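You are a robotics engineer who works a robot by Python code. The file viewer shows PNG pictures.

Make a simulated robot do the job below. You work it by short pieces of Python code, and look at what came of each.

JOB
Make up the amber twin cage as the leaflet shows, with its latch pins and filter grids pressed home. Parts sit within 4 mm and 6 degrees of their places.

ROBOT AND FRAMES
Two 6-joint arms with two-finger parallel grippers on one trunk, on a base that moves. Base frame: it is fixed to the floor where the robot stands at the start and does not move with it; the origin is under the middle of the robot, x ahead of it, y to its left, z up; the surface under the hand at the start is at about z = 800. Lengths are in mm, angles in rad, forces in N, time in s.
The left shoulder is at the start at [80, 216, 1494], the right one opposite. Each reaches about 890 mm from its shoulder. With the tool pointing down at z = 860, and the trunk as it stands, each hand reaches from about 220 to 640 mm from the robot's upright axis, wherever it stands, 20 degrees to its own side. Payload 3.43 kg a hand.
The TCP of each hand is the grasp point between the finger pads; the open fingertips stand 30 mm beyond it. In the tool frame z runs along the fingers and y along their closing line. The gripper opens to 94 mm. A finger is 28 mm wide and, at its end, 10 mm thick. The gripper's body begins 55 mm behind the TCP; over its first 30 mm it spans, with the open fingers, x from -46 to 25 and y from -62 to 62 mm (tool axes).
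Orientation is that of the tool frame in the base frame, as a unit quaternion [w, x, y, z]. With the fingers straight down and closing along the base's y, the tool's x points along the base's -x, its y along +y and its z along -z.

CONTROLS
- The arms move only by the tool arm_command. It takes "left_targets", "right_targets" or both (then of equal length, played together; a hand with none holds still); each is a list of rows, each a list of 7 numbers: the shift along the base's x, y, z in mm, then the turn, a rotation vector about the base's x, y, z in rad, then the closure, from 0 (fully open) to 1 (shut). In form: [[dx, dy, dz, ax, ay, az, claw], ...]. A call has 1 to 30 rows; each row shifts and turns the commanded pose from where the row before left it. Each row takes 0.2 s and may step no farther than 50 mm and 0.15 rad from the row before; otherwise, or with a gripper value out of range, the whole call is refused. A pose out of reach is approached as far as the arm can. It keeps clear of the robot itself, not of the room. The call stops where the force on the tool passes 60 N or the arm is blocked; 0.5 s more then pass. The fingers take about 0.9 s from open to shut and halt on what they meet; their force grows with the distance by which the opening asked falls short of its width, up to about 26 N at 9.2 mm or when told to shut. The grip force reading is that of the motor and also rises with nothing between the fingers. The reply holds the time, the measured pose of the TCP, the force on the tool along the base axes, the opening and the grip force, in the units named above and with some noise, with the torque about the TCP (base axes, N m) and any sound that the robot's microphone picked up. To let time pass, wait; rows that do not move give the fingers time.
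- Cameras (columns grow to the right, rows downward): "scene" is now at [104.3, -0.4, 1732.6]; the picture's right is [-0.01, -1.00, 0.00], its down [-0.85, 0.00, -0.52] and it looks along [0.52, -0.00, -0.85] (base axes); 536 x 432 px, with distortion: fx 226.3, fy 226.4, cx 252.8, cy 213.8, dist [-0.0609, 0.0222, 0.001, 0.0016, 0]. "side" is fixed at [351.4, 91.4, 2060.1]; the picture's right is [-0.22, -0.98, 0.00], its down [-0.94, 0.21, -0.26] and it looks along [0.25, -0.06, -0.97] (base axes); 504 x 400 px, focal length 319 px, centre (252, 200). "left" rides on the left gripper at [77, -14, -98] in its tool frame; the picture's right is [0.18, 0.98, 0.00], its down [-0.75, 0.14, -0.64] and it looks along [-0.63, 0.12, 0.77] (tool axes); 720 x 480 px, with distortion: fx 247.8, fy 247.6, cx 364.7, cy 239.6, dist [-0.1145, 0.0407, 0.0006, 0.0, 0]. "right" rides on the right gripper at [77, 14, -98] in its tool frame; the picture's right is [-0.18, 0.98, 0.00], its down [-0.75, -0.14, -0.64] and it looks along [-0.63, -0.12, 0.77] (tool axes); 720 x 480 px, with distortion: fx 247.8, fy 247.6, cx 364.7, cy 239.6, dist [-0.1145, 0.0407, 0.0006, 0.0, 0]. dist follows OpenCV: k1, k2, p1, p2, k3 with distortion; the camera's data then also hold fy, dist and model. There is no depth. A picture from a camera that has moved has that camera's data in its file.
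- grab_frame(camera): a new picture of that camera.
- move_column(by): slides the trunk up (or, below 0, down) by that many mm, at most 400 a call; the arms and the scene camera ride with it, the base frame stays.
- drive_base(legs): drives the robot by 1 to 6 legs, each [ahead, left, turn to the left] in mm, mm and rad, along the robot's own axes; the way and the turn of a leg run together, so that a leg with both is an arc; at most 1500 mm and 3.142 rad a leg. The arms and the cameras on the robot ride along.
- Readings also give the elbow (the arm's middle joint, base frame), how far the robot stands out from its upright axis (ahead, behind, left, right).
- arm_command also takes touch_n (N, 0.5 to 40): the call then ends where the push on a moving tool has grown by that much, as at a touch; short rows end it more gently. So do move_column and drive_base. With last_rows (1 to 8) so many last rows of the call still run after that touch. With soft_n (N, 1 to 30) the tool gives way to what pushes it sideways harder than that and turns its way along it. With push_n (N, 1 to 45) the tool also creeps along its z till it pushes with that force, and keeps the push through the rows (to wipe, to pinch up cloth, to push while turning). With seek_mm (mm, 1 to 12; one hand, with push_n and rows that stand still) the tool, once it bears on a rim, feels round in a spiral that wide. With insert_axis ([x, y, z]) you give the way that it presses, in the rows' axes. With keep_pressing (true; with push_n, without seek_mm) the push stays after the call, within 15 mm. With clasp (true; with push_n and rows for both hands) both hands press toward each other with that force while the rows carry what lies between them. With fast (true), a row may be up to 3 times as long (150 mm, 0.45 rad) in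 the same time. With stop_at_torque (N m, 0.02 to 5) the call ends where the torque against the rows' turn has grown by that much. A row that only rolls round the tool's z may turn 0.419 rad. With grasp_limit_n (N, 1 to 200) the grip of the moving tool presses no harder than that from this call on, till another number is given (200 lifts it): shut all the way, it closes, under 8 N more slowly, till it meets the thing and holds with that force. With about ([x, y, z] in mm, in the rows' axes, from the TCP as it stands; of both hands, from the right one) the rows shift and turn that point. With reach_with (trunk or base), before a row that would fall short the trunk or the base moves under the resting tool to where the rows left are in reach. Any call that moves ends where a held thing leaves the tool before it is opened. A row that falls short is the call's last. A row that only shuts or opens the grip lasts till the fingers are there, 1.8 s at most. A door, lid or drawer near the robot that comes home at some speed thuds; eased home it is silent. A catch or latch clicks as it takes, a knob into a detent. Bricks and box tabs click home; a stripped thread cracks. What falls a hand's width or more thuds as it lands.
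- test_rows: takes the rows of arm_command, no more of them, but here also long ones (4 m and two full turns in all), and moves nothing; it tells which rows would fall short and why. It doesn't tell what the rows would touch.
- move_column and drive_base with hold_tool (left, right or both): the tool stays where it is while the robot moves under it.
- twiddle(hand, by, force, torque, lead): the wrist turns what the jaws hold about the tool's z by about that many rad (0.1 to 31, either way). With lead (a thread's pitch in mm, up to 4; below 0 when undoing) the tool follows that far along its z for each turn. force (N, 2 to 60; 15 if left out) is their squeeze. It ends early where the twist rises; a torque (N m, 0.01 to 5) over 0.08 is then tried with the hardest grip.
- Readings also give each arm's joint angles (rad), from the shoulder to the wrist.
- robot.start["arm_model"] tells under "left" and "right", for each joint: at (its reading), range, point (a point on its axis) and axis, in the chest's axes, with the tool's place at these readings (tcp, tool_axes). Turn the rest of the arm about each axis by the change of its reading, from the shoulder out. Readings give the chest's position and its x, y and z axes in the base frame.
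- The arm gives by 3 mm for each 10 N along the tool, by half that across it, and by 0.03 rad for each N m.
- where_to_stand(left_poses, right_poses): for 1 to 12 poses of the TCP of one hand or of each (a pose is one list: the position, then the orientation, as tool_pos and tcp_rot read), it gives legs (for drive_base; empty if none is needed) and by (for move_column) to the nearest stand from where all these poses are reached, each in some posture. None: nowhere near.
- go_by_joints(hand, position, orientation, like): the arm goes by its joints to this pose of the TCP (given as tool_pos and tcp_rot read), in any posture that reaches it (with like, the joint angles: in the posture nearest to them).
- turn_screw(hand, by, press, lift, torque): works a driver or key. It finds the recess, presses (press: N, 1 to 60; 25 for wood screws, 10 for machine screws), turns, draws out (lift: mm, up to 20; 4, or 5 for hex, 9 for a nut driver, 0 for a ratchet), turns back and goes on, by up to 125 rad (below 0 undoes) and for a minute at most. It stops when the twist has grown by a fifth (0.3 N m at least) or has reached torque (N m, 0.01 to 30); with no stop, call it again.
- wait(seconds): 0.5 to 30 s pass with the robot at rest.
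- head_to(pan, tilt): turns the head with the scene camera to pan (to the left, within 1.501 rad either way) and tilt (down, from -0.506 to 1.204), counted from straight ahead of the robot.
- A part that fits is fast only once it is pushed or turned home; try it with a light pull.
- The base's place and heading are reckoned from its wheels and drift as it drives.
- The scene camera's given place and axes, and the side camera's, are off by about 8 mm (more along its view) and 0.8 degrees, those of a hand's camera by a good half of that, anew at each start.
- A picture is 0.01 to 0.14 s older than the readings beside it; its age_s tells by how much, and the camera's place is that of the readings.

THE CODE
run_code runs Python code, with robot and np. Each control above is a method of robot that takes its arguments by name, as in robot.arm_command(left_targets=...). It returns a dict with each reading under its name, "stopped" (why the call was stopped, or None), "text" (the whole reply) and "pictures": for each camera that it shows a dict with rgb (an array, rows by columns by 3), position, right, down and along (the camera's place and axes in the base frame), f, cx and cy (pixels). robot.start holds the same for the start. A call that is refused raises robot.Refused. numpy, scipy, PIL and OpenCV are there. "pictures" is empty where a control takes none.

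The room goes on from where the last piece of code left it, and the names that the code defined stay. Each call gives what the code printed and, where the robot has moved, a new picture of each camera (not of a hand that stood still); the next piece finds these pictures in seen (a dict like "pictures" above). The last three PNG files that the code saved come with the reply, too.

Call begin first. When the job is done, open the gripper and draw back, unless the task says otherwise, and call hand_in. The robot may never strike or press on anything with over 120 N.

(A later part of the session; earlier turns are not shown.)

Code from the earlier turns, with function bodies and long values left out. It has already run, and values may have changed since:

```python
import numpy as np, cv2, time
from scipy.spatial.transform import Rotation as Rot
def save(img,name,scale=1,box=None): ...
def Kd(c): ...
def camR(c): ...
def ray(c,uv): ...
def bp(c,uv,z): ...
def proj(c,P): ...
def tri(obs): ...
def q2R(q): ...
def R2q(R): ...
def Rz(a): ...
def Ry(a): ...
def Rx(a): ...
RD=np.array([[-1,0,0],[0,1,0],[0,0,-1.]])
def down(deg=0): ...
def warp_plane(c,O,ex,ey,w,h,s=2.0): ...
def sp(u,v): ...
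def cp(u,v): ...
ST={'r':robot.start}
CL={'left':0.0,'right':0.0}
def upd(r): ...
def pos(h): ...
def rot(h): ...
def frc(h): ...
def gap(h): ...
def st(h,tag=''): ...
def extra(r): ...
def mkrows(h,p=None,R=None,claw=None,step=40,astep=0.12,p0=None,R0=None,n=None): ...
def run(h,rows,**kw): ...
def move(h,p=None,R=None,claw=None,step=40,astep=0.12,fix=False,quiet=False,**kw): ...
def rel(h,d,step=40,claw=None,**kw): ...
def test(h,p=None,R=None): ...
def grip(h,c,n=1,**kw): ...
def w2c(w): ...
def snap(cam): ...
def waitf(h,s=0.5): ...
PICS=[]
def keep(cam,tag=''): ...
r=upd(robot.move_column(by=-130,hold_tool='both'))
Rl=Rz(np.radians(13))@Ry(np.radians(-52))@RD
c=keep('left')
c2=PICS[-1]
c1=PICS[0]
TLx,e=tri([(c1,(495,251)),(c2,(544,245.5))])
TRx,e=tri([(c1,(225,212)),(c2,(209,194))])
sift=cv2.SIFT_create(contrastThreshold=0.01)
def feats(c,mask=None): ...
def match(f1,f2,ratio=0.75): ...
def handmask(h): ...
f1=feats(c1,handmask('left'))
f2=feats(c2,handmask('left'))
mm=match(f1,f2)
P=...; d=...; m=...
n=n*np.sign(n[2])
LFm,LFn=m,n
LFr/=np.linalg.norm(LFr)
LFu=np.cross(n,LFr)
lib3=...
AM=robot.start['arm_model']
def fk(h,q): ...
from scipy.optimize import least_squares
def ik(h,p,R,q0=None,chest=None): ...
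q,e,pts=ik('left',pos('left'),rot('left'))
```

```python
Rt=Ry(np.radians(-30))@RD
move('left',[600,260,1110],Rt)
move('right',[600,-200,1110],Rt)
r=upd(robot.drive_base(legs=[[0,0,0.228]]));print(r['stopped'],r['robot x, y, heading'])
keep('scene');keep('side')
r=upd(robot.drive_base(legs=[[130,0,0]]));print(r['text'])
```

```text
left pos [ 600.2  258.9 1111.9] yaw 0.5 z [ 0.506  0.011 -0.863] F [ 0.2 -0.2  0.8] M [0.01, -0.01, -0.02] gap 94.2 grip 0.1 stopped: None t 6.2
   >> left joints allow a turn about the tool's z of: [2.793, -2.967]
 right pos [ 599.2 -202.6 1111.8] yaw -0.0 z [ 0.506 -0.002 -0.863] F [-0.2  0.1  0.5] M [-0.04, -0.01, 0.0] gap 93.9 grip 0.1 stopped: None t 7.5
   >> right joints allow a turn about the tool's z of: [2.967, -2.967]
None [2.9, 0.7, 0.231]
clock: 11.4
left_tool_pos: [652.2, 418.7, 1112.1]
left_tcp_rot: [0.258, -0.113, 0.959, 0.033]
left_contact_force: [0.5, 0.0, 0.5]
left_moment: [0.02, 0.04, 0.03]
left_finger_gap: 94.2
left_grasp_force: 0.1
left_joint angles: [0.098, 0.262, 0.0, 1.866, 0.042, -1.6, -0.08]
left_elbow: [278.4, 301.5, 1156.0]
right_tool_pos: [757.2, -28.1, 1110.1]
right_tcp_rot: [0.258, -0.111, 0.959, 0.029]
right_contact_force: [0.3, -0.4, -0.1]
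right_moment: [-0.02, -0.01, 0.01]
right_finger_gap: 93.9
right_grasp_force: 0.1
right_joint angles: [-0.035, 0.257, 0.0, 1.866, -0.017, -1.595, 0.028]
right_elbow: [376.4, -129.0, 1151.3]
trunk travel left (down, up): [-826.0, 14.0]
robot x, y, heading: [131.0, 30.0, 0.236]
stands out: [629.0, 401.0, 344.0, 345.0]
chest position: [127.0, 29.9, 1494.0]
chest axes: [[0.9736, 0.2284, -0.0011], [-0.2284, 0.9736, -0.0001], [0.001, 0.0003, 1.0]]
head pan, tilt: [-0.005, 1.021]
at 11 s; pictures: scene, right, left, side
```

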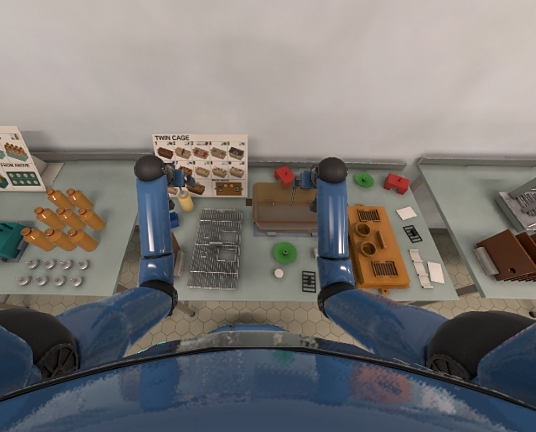

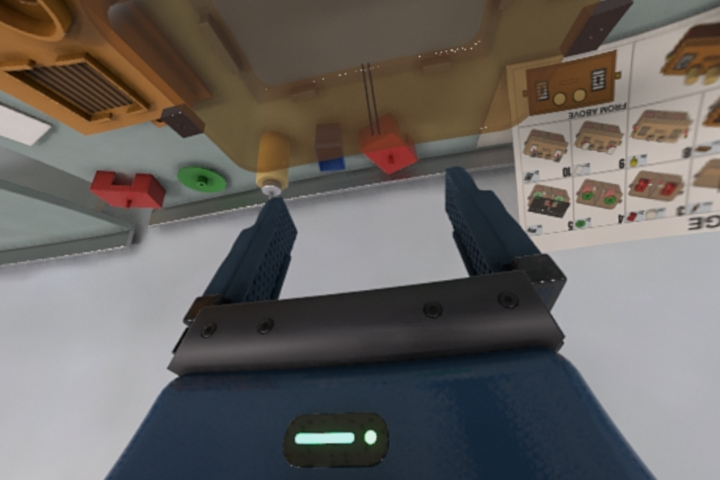

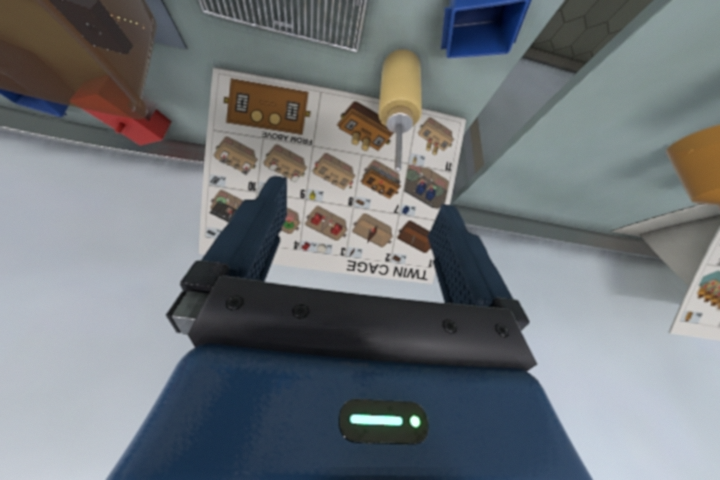

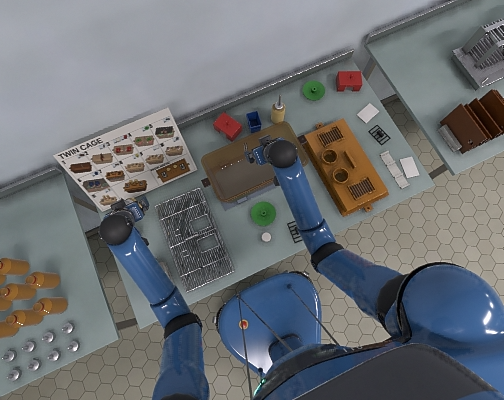

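```python
lib4=r'''
# world (table) frame W: pW = WR@pB + Wt ; per stand
if 'STANDS' not in globals():
    _R=Rz(-0.228); STANDS=[(_R,-_R@np.array([785,-12,0.]))]
    HE={}
def WR(): return STANDS[-1][0]
def Wt(): return STANDS[-1][1]
def posB(h): return np.array(ST['r'][h+'_tool_pos'],float)
def rotB(h): return q2R(ST['r'][h+'_tcp_rot'])
def pos(h): return WR()@posB(h)+Wt()
def rot(h): return WR()@rotB(h)
def frc(h): return WR()@np.array(ST['r'][h+'_contact_force'],float)
def mom(h): return WR()@np.array(ST['r'][h+'_moment'],float)
def toB(p): return WR().T@(np.array(p,float)-Wt())
def chestW(): return (WR()@np.array(ST['r']['chest position'])+Wt(),WR()@np.array(ST['r']['chest axes']).T)
def st(h,tag=''):
    r=ST['r'];R=rot(h)
    yaw=np.degrees(np.arctan2(-R[0,1],R[1,1]))
    print(tag,h,'pos',pos(h).round(1),'yaw %.1f'%yaw,'z',R[:,2],'F',frc(h).round(1),'M',mom(h).round(2),'gap',gap(h),'grip',r[h+'_grasp_force'],'stop:',r['stopped'],'t',r['clock'])
    extra(r)
KNOWN=('clock','left_','right_','trunk travel','robot x','stands out','chest ','head pan','left joints allow','right joints allow')
def rowsB(rows):
    M=WR().T
    return [[*map(float,M@np.array(r[:3],float)),*map(float,M@np.array(r[3:6],float)),float(r[6])] for r in rows]
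def run(h,rows,**kw):
    r=None; rows=rowsB(rows)
    for k in ('insert_axis','about'):
        if k in kw: kw[k]=[float(v) for v in WR().T@np.array(kw[k],float)]
    for i in range(0,len(rows),30):
        r=upd(robot.arm_command(**{h+'_targets':rows[i:i+30]},**kw))
        CL[h]=rows[min(i+29,len(rows)-1)][6]
        if r['stopped']: break
    return r
def test(h,*poses,quiet=False):
    rows=[];p0=pos(h);R0=rot(h)
    for p,R in poses:
        rows+=mkrows(h,p,R,step=150,astep=0.4,p0=p0,R0=R0)
        if p is not None: p0=np.array(p,float)
        if R is not None: R0=R
    r=robot.test_rows(**{h+'_targets':rowsB(rows)})
    if not quiet: print(h,len(rows),'rows:',r['text'])
    return r['text'].startswith('every row')
def ikW(h,p,R,q0=None,chest=None):
    return ik(h,p,R,q0,chestW() if chest is None else chest)
def keep(cam,tag='',n=1):
    cs=[robot.grab_frame(camera=cam)['pictures'][cam] for i in range(n)]
    c=dict(cs[-1]); c['cam']=cam; c['tag']=tag
    if n>1:
        c['rgb']=np.mean([k['rgb'] for k in cs],0).round().astype(np.uint8)
        for k in ('position','right','down','along'): c[k]=np.mean([x[k] for x in cs],0)
    c['stand']=len(STANDS)-1
    c['pB']=np.array(c['position'],float); c['RB']=camR(c)
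    if cam in('left','right'): c['tp']=posB(cam); c['tR']=rotB(cam); c['gap']=gap(cam)
    c['id']=len(PICS); PICS.append(c); fixcam(c); return c
def fixcam(c):
    R=c['RB'];p=c['pB']
    if c['cam'] in HE:
        dR,dt=HE[c['cam']]; p=p+R@dt; R=R@dR
    A,t=STANDS[0 if c['cam']=='side' else c['stand']]
    R=A@R;p=A@p+t
    c['position']=p;c['right']=R[:,0];c['down']=R[:,1];c['along']=R[:,2]
    return c
def newstand(): STANDS.append((STANDS[-1][0].copy(),STANDS[-1][1].copy()))
def tilt(pitch=0,yaw=0,roll=0):
    """fingers down, leaned outward by pitch about y, the whole turned by yaw about z; roll about the tool's own z"""
    return Rz(np.radians(yaw))@Ry(np.radians(-pitch))@RD@Rz(np.radians(roll))
def top(c,ctr,z,w=300,h=200,s=4,grid=None,name=None,pts=None):
    """plan view: up = +X, right = -Y"""
    im=warp_plane(c,[ctr[0],ctr[1],z],[0,-1,0],[1,0,0],w,h,s)
    H,W=im.shape[:2]
    f=lambda x,y:(int(round(W/2-(y-ctr[1])*s)),int(round(H/2-(x-ctr[0])*s)))
    if grid:
        o=im.copy()
        for x in np.arange(np.ceil((ctr[0]-h/2)/grid)*grid,ctr[0]+h/2,grid):
            v=f(x,0)[1];cv2.line(o,(0,v),(W,v),(255,255,0),1);cv2.putText(im,'%d'%x,(2,v-2),0,0.45,(255,0,255),1);cv2.putText(o,'%d'%x,(2,v-2),0,0.45,(255,0,255),1)
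        for y in np.arange(np.ceil((ctr[1]-w/2)/grid)*grid,ctr[1]+w/2,grid):
            u=f(0,y)[0];cv2.line(o,(u,0),(u,H),(255,255,0),1);cv2.putText(im,'%d'%y,(u+2,12),0,0.45,(255,0,255),1);cv2.putText(o,'%d'%y,(u+2,12),0,0.45,(255,0,255),1)
        im=cv2.addWeighted(im,0.7,o,0.3,0)
    if pts is not None:
        for p in pts: cv2.drawMarker(im,f(p[0],p[1]),(255,0,0),cv2.MARKER_CROSS,12,1)
    if name: save(im,name)
    return im
'''
open('lib4.py','w').write(lib4); exec(lib4)
for c in PICS:
    c['stand']=0;c['pB']=np.array(c['position'],float);c['RB']=camR(c);fixcam(c)
PICS[5]['stand']=None
newstand()
LFmW=WR()@LFm+Wt();LFnW=WR()@LFn;LFrW=WR()@LFr;LFuW=WR()@LFu
print(LFmW,LFnW,LFrW,LFuW); print(chestW())
st('left');st('right')
keep('left');keep('right');keep('scene');keep('side')
Rl=tilt(52)
def leafpose(a,b,dist):
    # look point on the leaflet (a right,b up), TCP at dist from plane; look point 18deg off the tool z
    L=LFmW+a*LFrW+b*LFuW
    v=Rl@np.array([-np.sin(0.28),0.05,np.cos(0.28)]);v/=np.linalg.norm(v)
    off=Rl@np.array([77,-14,-98.])
    t=(dist+off@LFnW)/(-(v@LFnW))
    return L-t*v-off
for a,b in [(-120,25),(-10,25),(90,25)]:
    p=leafpose(a,b,68);print(p,p+Rl@np.array([77,-14,-98.]),ikW('left',p,Rl)[:2])
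```

```text
[222.838 426.619 977.937] [-0.868 -0.003  0.496] [ 0.003 -1.     0.   ] [0.496 0.002 0.868]
(array([-631.501,  189.543, 1494.   ]), array([[ 1.   , -0.002,  0.001],
       [ 0.002,  1.   ,  0.   ],
       [-0.001, -0.   ,  1.   ]]))
 left pos [ -32.   449.6 1112.1] yaw 0.5 z [ 0.502  0.008 -0.865] F [ 0.5 -0.1  0.5] M [0.03 0.03 0.03] gap 94.2 grip 0.1 stop: None t 11.4
 right pos [ -30.7   -9.4 1110.1] yaw 0.1 z [ 0.502 -0.    -0.865] F [ 0.2 -0.5 -0.1] M [-0.02 -0.01  0.01] gap 93.9 grip 0.1 stop: None t 11.4
[ 194.639  551.775 1066.437] [  70.008  537.775 1066.095] (array([ 0.243,  0.852,  0.   ,  0.55 ,  0.381, -0.54 , -0.484]), 3.6596872905045635e-13)
[ 195.012  441.775 1066.437] [  70.381  427.775 1066.095] (array([ 0.06 ,  0.747,  0.   ,  0.752,  0.088, -0.592, -0.111]), 2.994502059402369e-13)
[ 195.351  341.776 1066.437] [  70.72   327.776 1066.095] (array([-0.11 ,  0.761,  0.   ,  0.725, -0.154, -0.585,  0.195]), 5.517015162784998e-13)
at 11 s; pictures: none, as the robot has not moved
```

```python
cl=PICS[-4]
print('spout',tri([(PICS[0],(512,108)),(cl,(397,168))]))
LP=[]
for a,b in [(90,35),(-10,42),(-120,42)]:
    p=leafpose(a,b,68)
    if not LP: move('left',p+[-70,0,30],Rl,quiet=True)
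    move('left',p,Rl,step=25);upd(robot.wait(seconds=0.5))
    c=keep('left','leaf',n=3);LP.append(c)
for c,(a,nm) in zip(LP,[(85,'c.png'),(-30,'b.png'),(-125,'a.png')]):
    save(warp_plane(c,LFmW+a*LFrW+15*LFuW,LFrW,LFuW,200,130,7),nm)
```

```text
spout (array([ 81.656, 496.621, 983.056]), [1.39, 1.39])
 left pos [ 198.4  339.8 1074.8] yaw 0.1 z [ 0.788 -0.    -0.615] F [-0.   1.1 -0.6] M [ 0.    0.   -0.02] gap 94.2 grip 0.0 stop: None t 14.3
 left pos [ 204.8  440.5 1080.9] yaw -0.0 z [ 0.789  0.003 -0.615] F [ 0.   0.2 -0.8] M [-0.02  0.    0.04] gap 94.2 grip 0.1 stop: None t 16.5
 left pos [ 201.6  551.2 1081.6] yaw -0.0 z [ 0.79  -0.003 -0.613] F [ 0.4  0.4 -0.8] M [-0.01 -0.01 -0.02] gap 94.2 grip 0.1 stop: None t 18.4
at 19 s; pictures: scene, left, side, c.png, b.png, a.png
```

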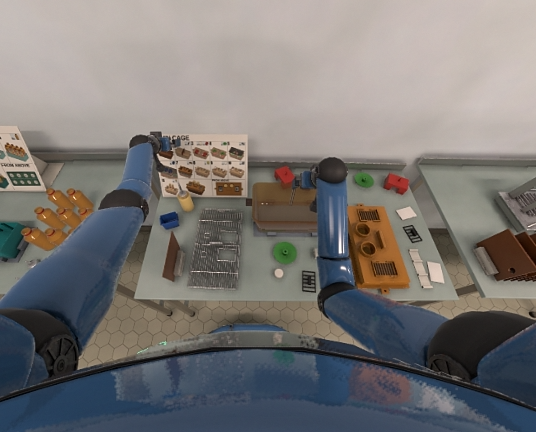

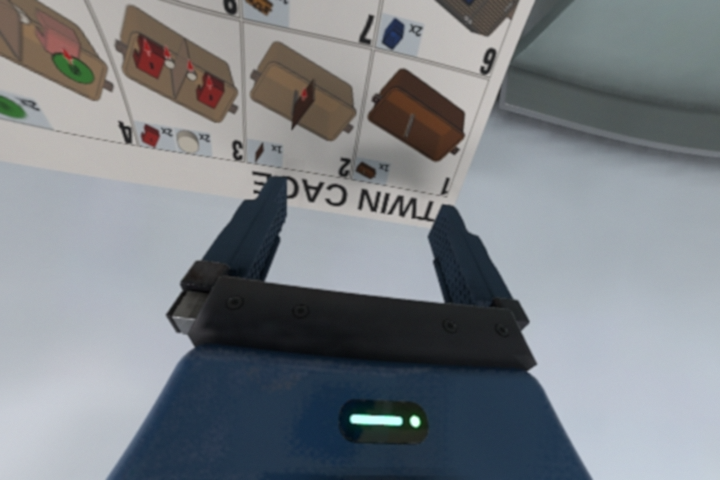

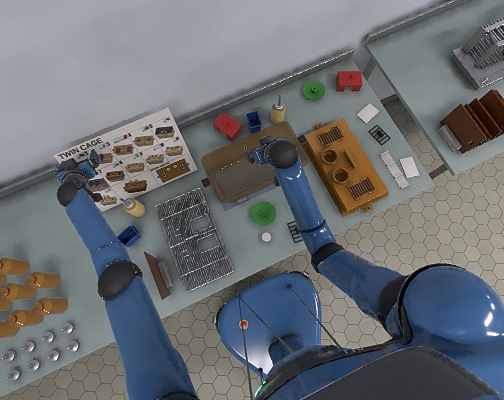

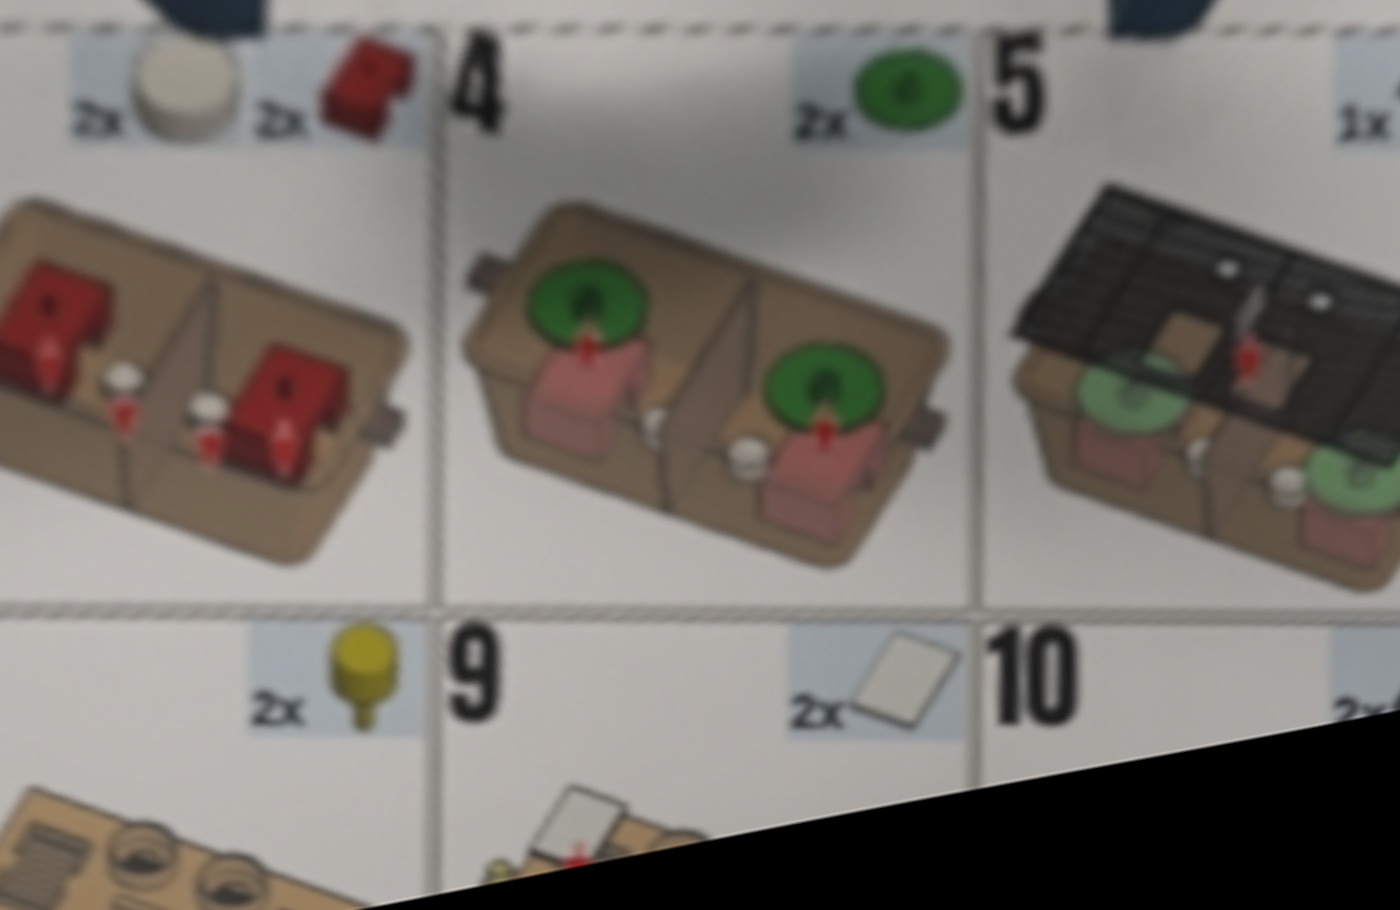

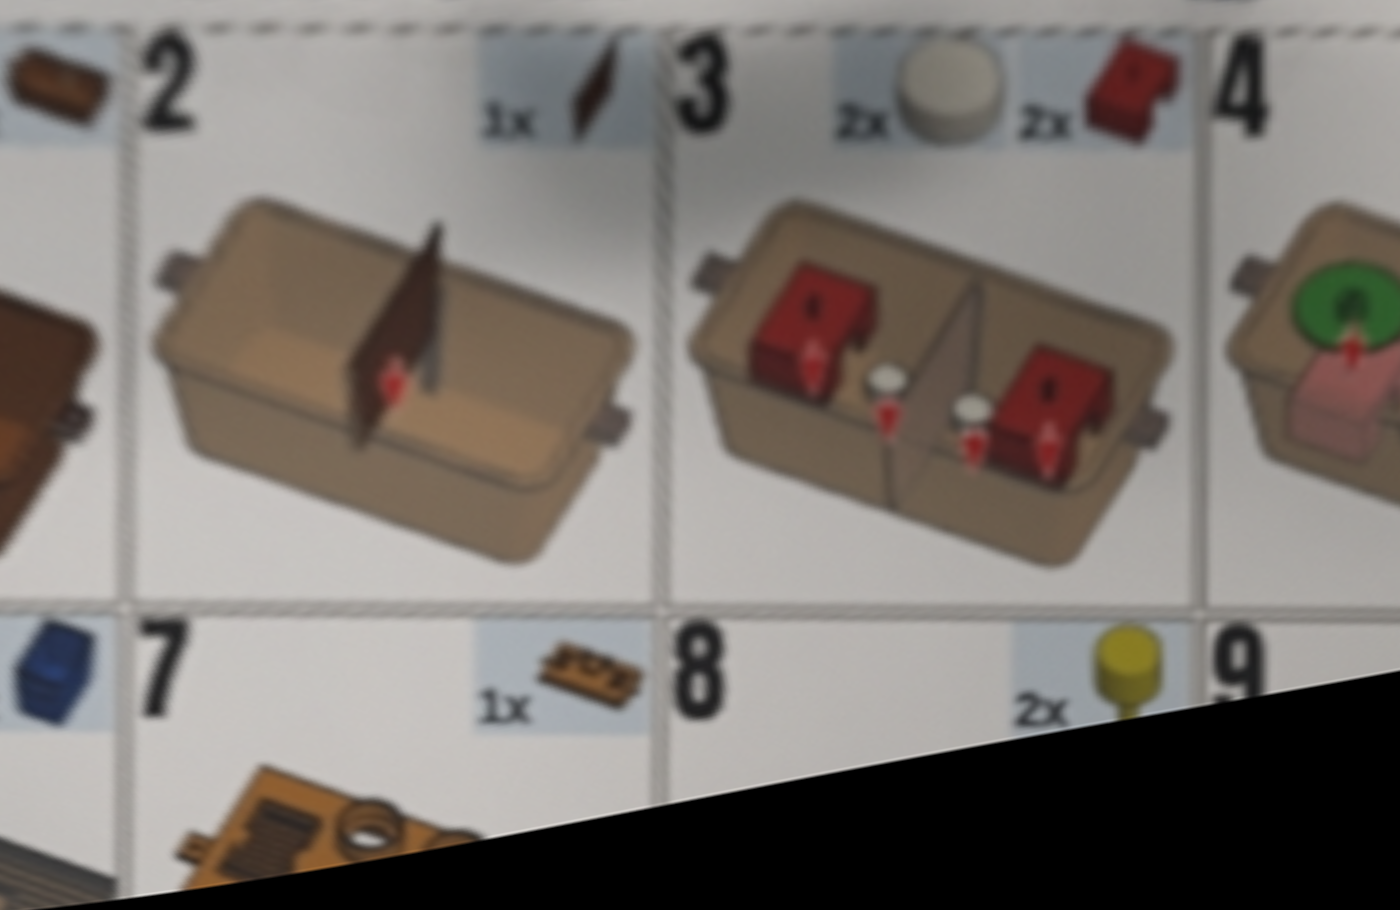

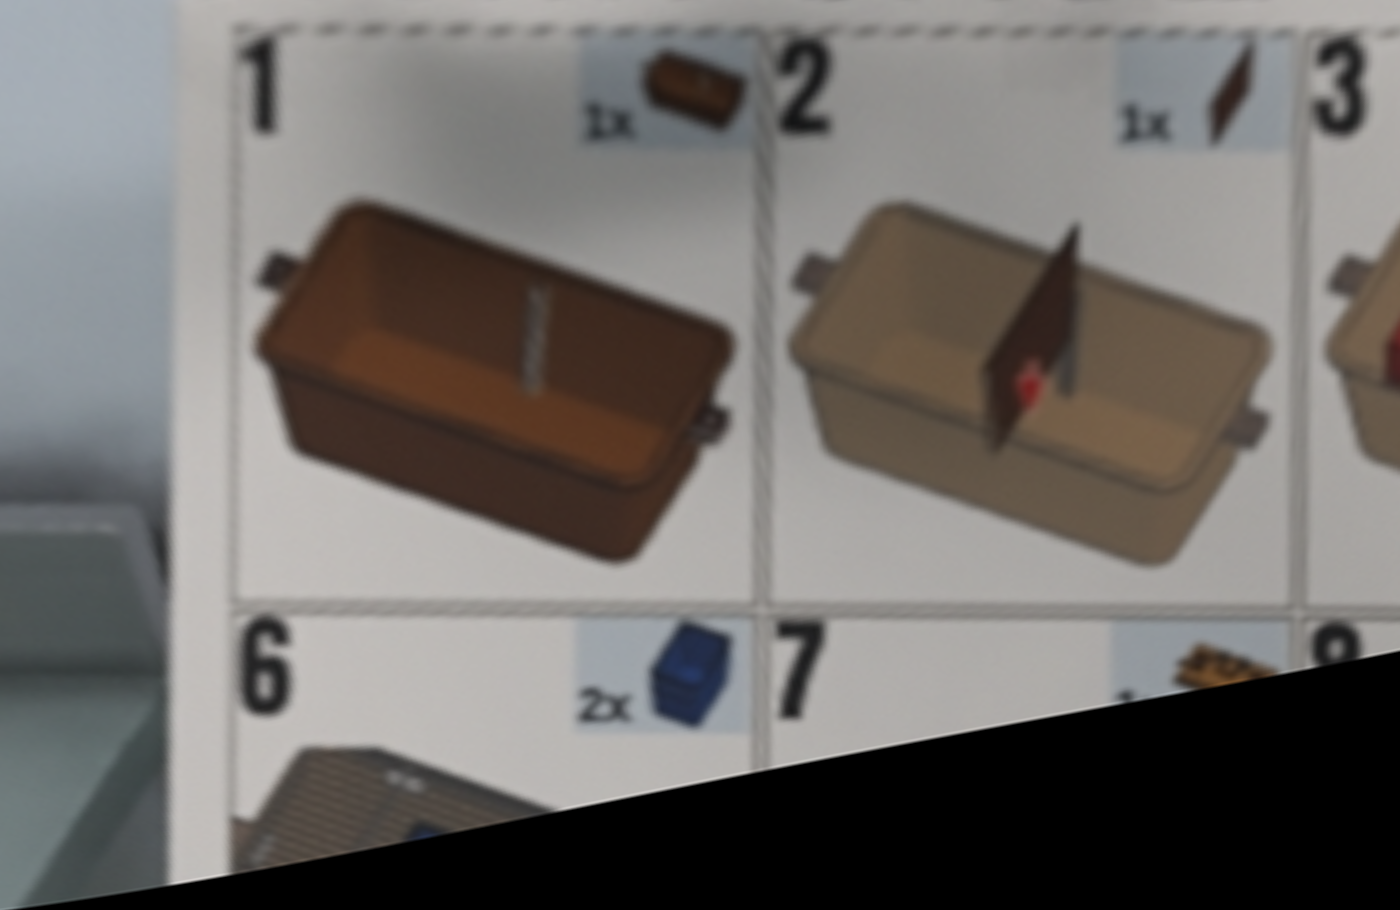

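```python
Rl=tilt(36)
p=leafpose(-125,-40,70);print(p,p+Rl@np.array([77,-14,-98.]))
move('left',[p[0],p[1],max(p[2],1045)],Rl,step=25);upd(robot.wait(seconds=0.5));c6=keep('left','leaf',n=3)
p=leafpose(0,-40,66);print(p)
move('left',[p[0],p[1],max(p[2],1045)],Rl,step=25);upd(robot.wait(seconds=0.5));c8=keep('left','leaf',n=3)
Rl=tilt(42)
p=leafpose(110,-40,66);print(p)
move('left',p,Rl,step=25);upd(robot.wait(seconds=0.5));c10=keep('left','leaf',n=3)
p=leafpose(110,-125,66);print(p)
move('left',p,Rl,step=25);upd(robot.wait(seconds=0.5));c12=keep('left','leaf',n=3)
save(warp_plane(c6,LFmW-115*LFrW-85*LFuW,LFrW,LFuW,190,180,6),'a.png')
save(warp_plane(c10,LFmW+85*LFrW-48*LFuW,LFrW,LFuW,240,100,6),'b.png')
save(warp_plane(c12,LFmW+65*LFrW-130*LFuW,LFrW,LFuW,280,110,5.5),'c.png')
```

```text
[ 170.309  555.901 1027.881] [  50.411  541.901 1061.905]
 left pos [ 170.7  556.7 1044.9] yaw 0.1 z [ 0.591 -0.    -0.807] F [-0.1  0.8 -0.1] M [ 0.    0.02 -0.01] gap 94.2 grip 0.0 stop: None t 19.9
[ 173.919  431.104 1025.396]
 left pos [ 172.4  432.3 1045.3] yaw -0.0 z [ 0.583  0.    -0.813] F [0.2 0.4 0.8] M [0.02 0.03 0.  ] gap 94.2 grip 0.1 stop: None t 22.2
[ 170.607  321.384 1018.943]
 left pos [ 171.8  320.8 1019.6] yaw 0.1 z [ 0.671  0.004 -0.741] F [0.  0.2 0.7] M [-0.   -0.01  0.03] gap 94.2 grip 0.0 stop: None t 24.3
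[128.462 321.242 945.127]
 left pos [127.6 320.2 947.2] yaw 0.1 z [ 0.672  0.004 -0.74 ] F [-0.7 -0.3  0. ] M [ 0.04 -0.02 -0.01] gap 94.2 grip 0.1 stop: None t 26.1
at 27 s; pictures: scene, left, side, a.png, b.png, c.png
```

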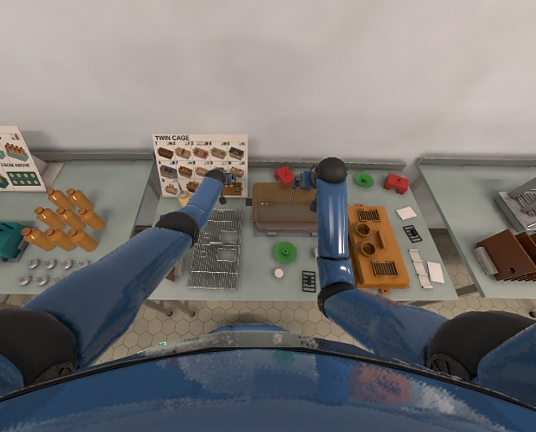

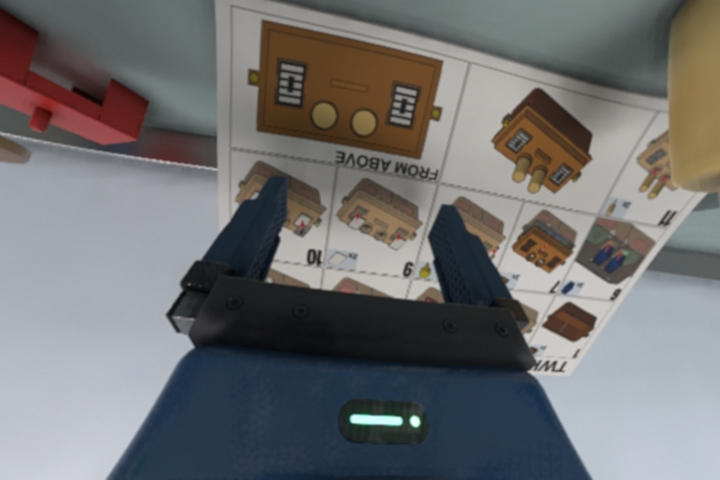

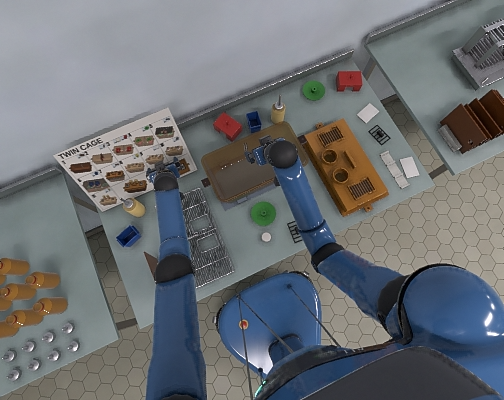

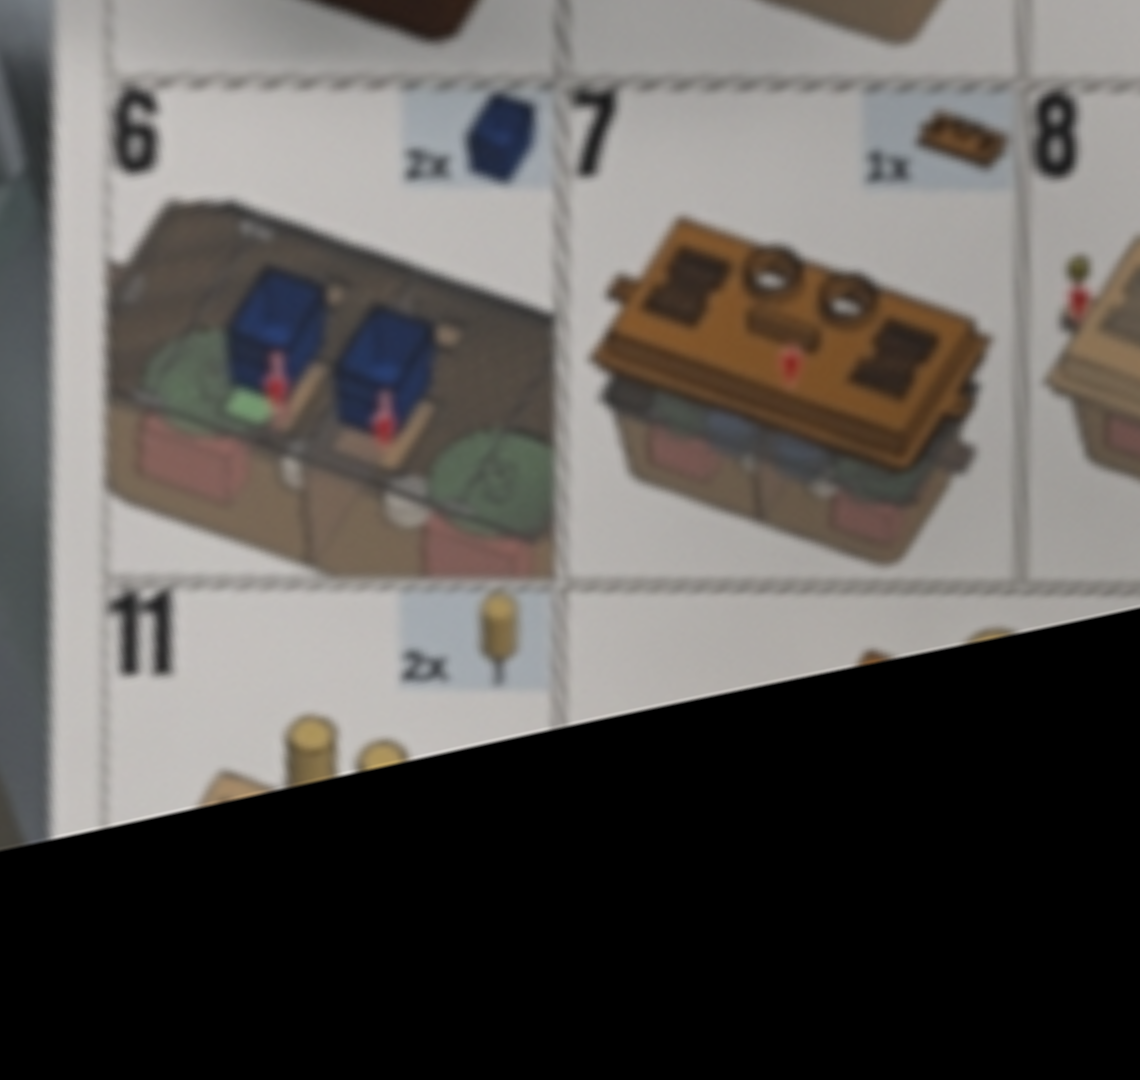

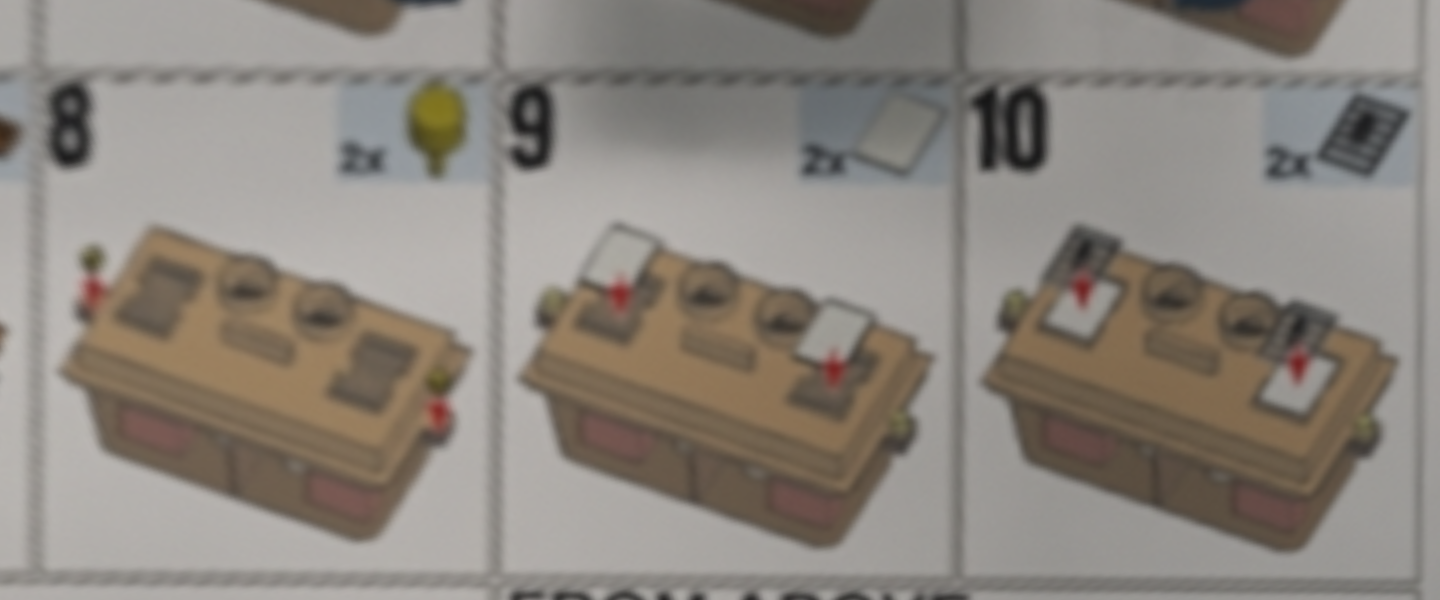

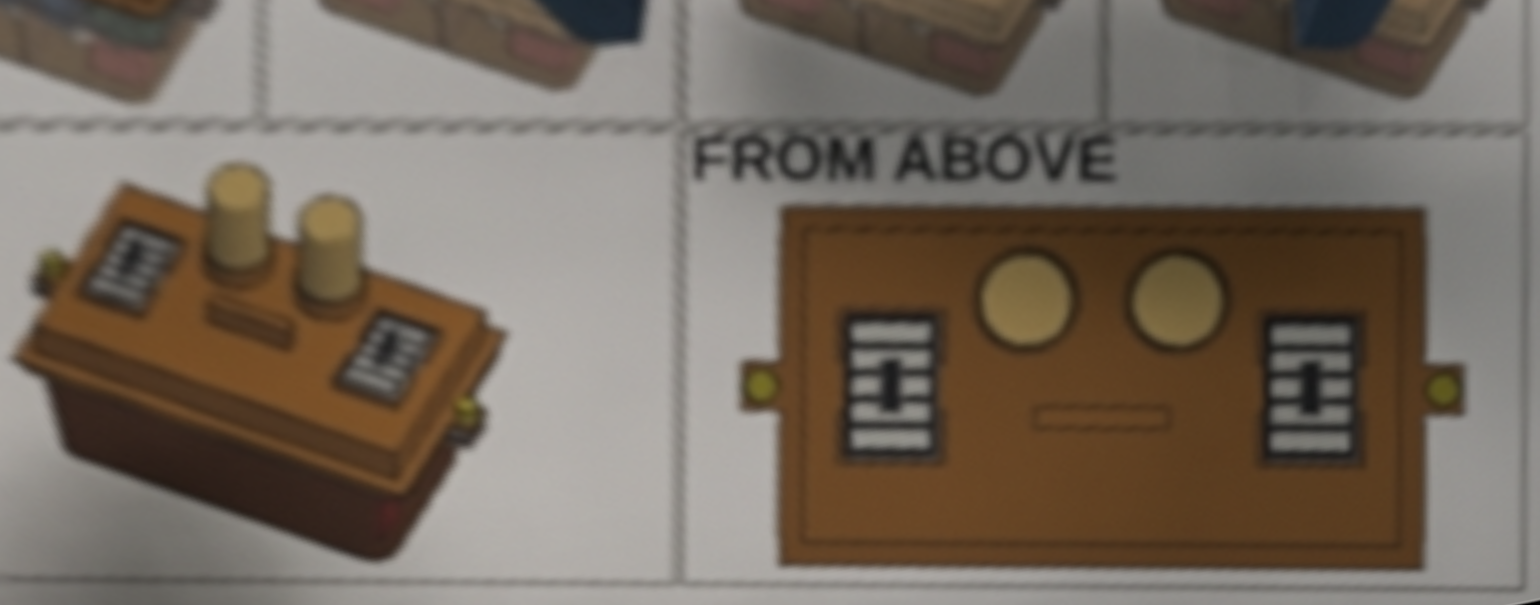

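```python
def look(h,p,R,tag='',n=2,step=40):
    if not test(h,(p,R),quiet=True):
        print('skip',p); return None
    move(h,p,R,step=step,astep=0.14,quiet=True); upd(robot.wait(seconds=0.5))
    return keep(h,tag,n=n)
def sheet(cs,name,cols=2,flip=True,scale=1):
    ims=[]
    for c in cs:
        if c is None: continue
        im=np.ascontiguousarray(c['rgb'][:330][::-1,::-1] if flip else c['rgb'][:330]).copy()
        cv2.putText(im,str(c['id']),(5,25),0,0.8,(255,0,255),2); ims.append(im)
    while len(ims)%cols: ims.append(np.zeros_like(ims[0]))
    save(np.vstack([np.hstack(ims[i:i+cols]) for i in range(0,len(ims),cols)]),name,scale)
move('left',[60,330,1060],tilt(25),quiet=True)
SL=[]
for p,R in [([40,330,1050],tilt(0)),([-60,430,1050],tilt(0,40)),([-100,450,1050],tilt(0,90)),([-200,450,1040],tilt(0,90)),([-200,520,1040],tilt(0,0)),([-150,350,1040],tilt(0,0)),([-150,420,1040],tilt(0,-90)),([-50,330,1050],tilt(0,-90))]:
    SL.append(look('left',p,R,'survey'))
sheet(SL,'a.png')
```

```text
skip [-200, 450, 1040]
skip [-200, 520, 1040]
   !! off target by [ 3.973  1.413 -0.3  ]
at 42 s; pictures: scene, left, side, a.png
```

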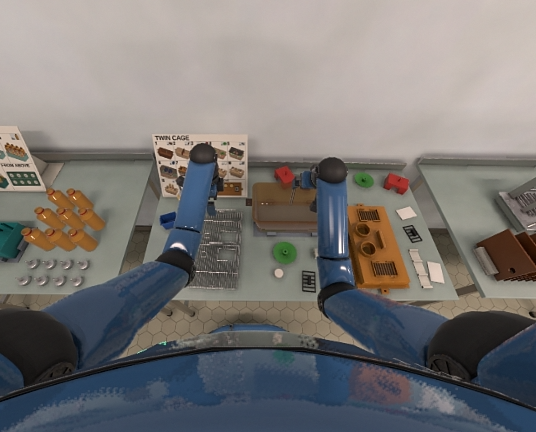

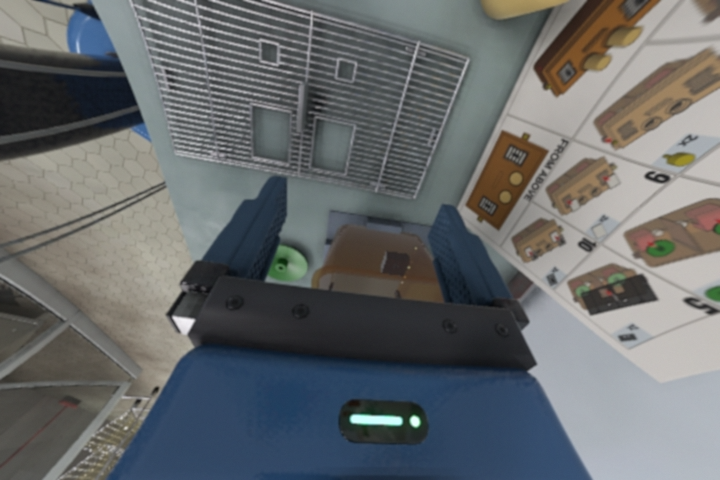

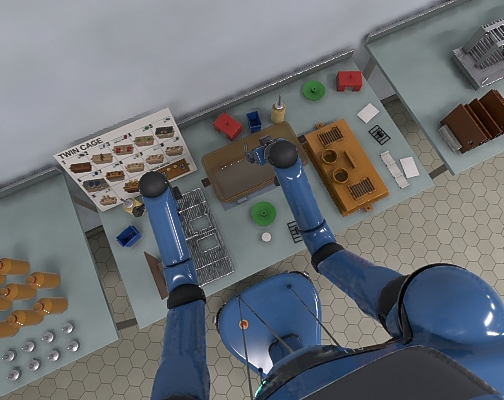

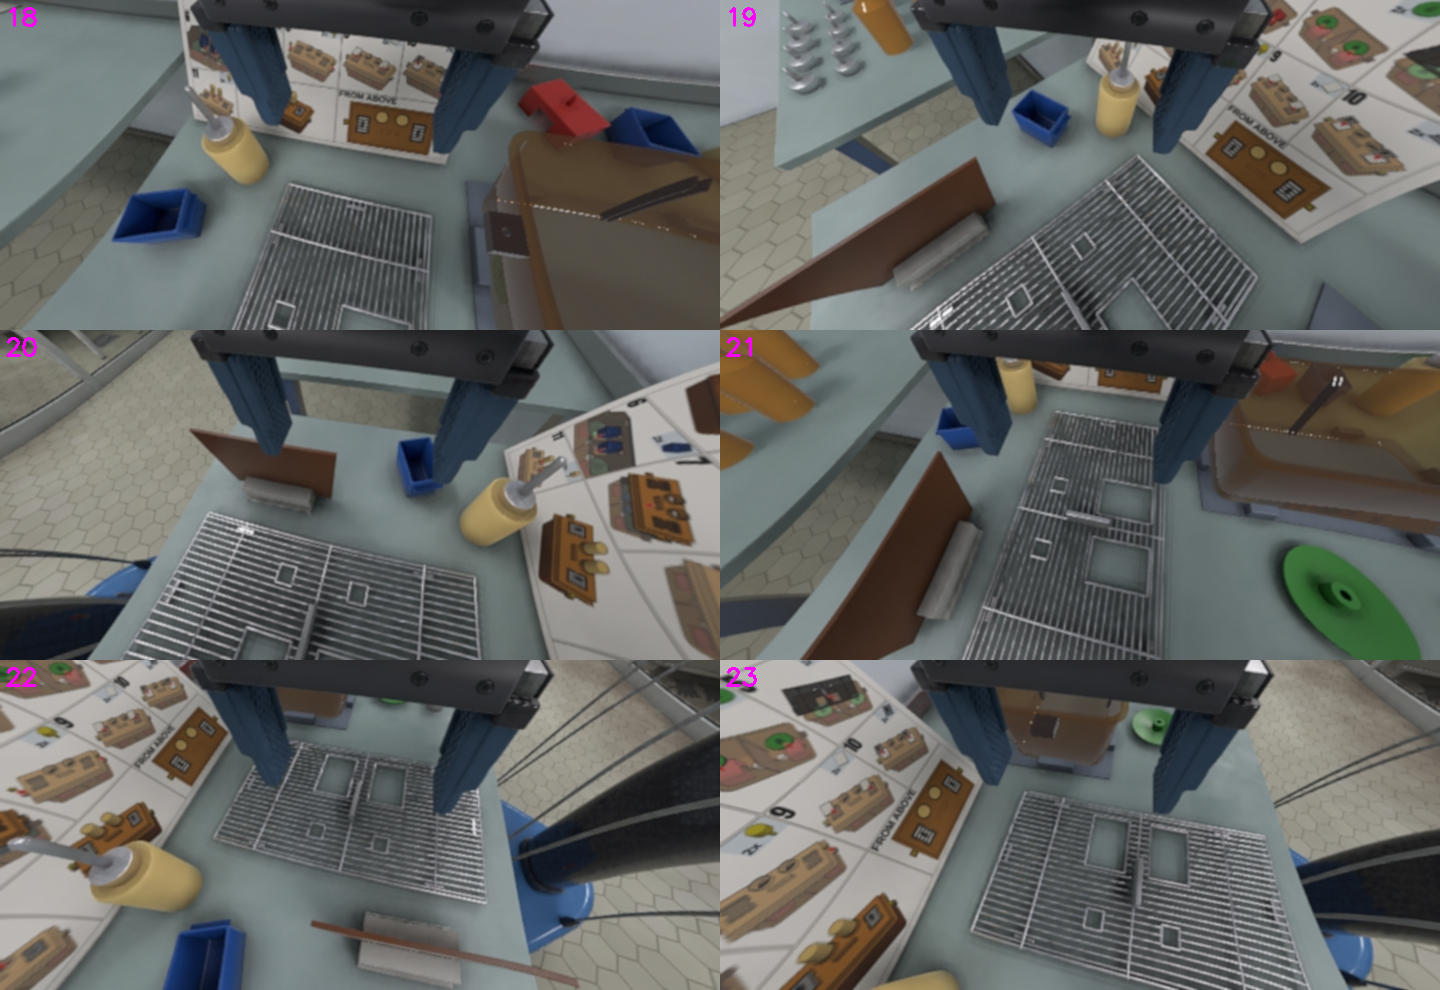

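```python
test('left',([-200,450,1040],tilt(0,0)))
move('left',[-100,560,1110],tilt(25),quiet=True)
SR=[]
for p,R in [([40,0,1050],tilt(0)),([40,130,1050],tilt(0,40)),([20,200,1050],tilt(0,90)),([-20,80,1050],tilt(0,90)),([-20,-30,1050],tilt(0,140)),([-120,0,1050],tilt(0,90)),([-120,0,1030],tilt(0,0)),([-120,-100,1030],tilt(0,-90)),([0,-80,1050],tilt(0,-90)),([0,-280,1050],tilt(0,-45))]:
    SR.append(look('right',p,R,'survey'))
sheet(SR[:6],'a.png');sheet(SR[6:],'b.png')
```

```text
left 4 rows: left hand would fall short: row 3, 4 (row 3: joint 5 at its end (1 is at the shoulder); short by 17.0 mm and 0.14 rad; no clear posture reaches the last pose from here; it does with the base -71.0 mm ahead and 71.0 to the left; it does with the tool turned by [0.262, 0.07, 0.0] rad about the base axes; with reach_with the robot looks for a place from which the rows are in reach)
at 69 s; pictures: scene, right, left, side, a.png, b.png
```

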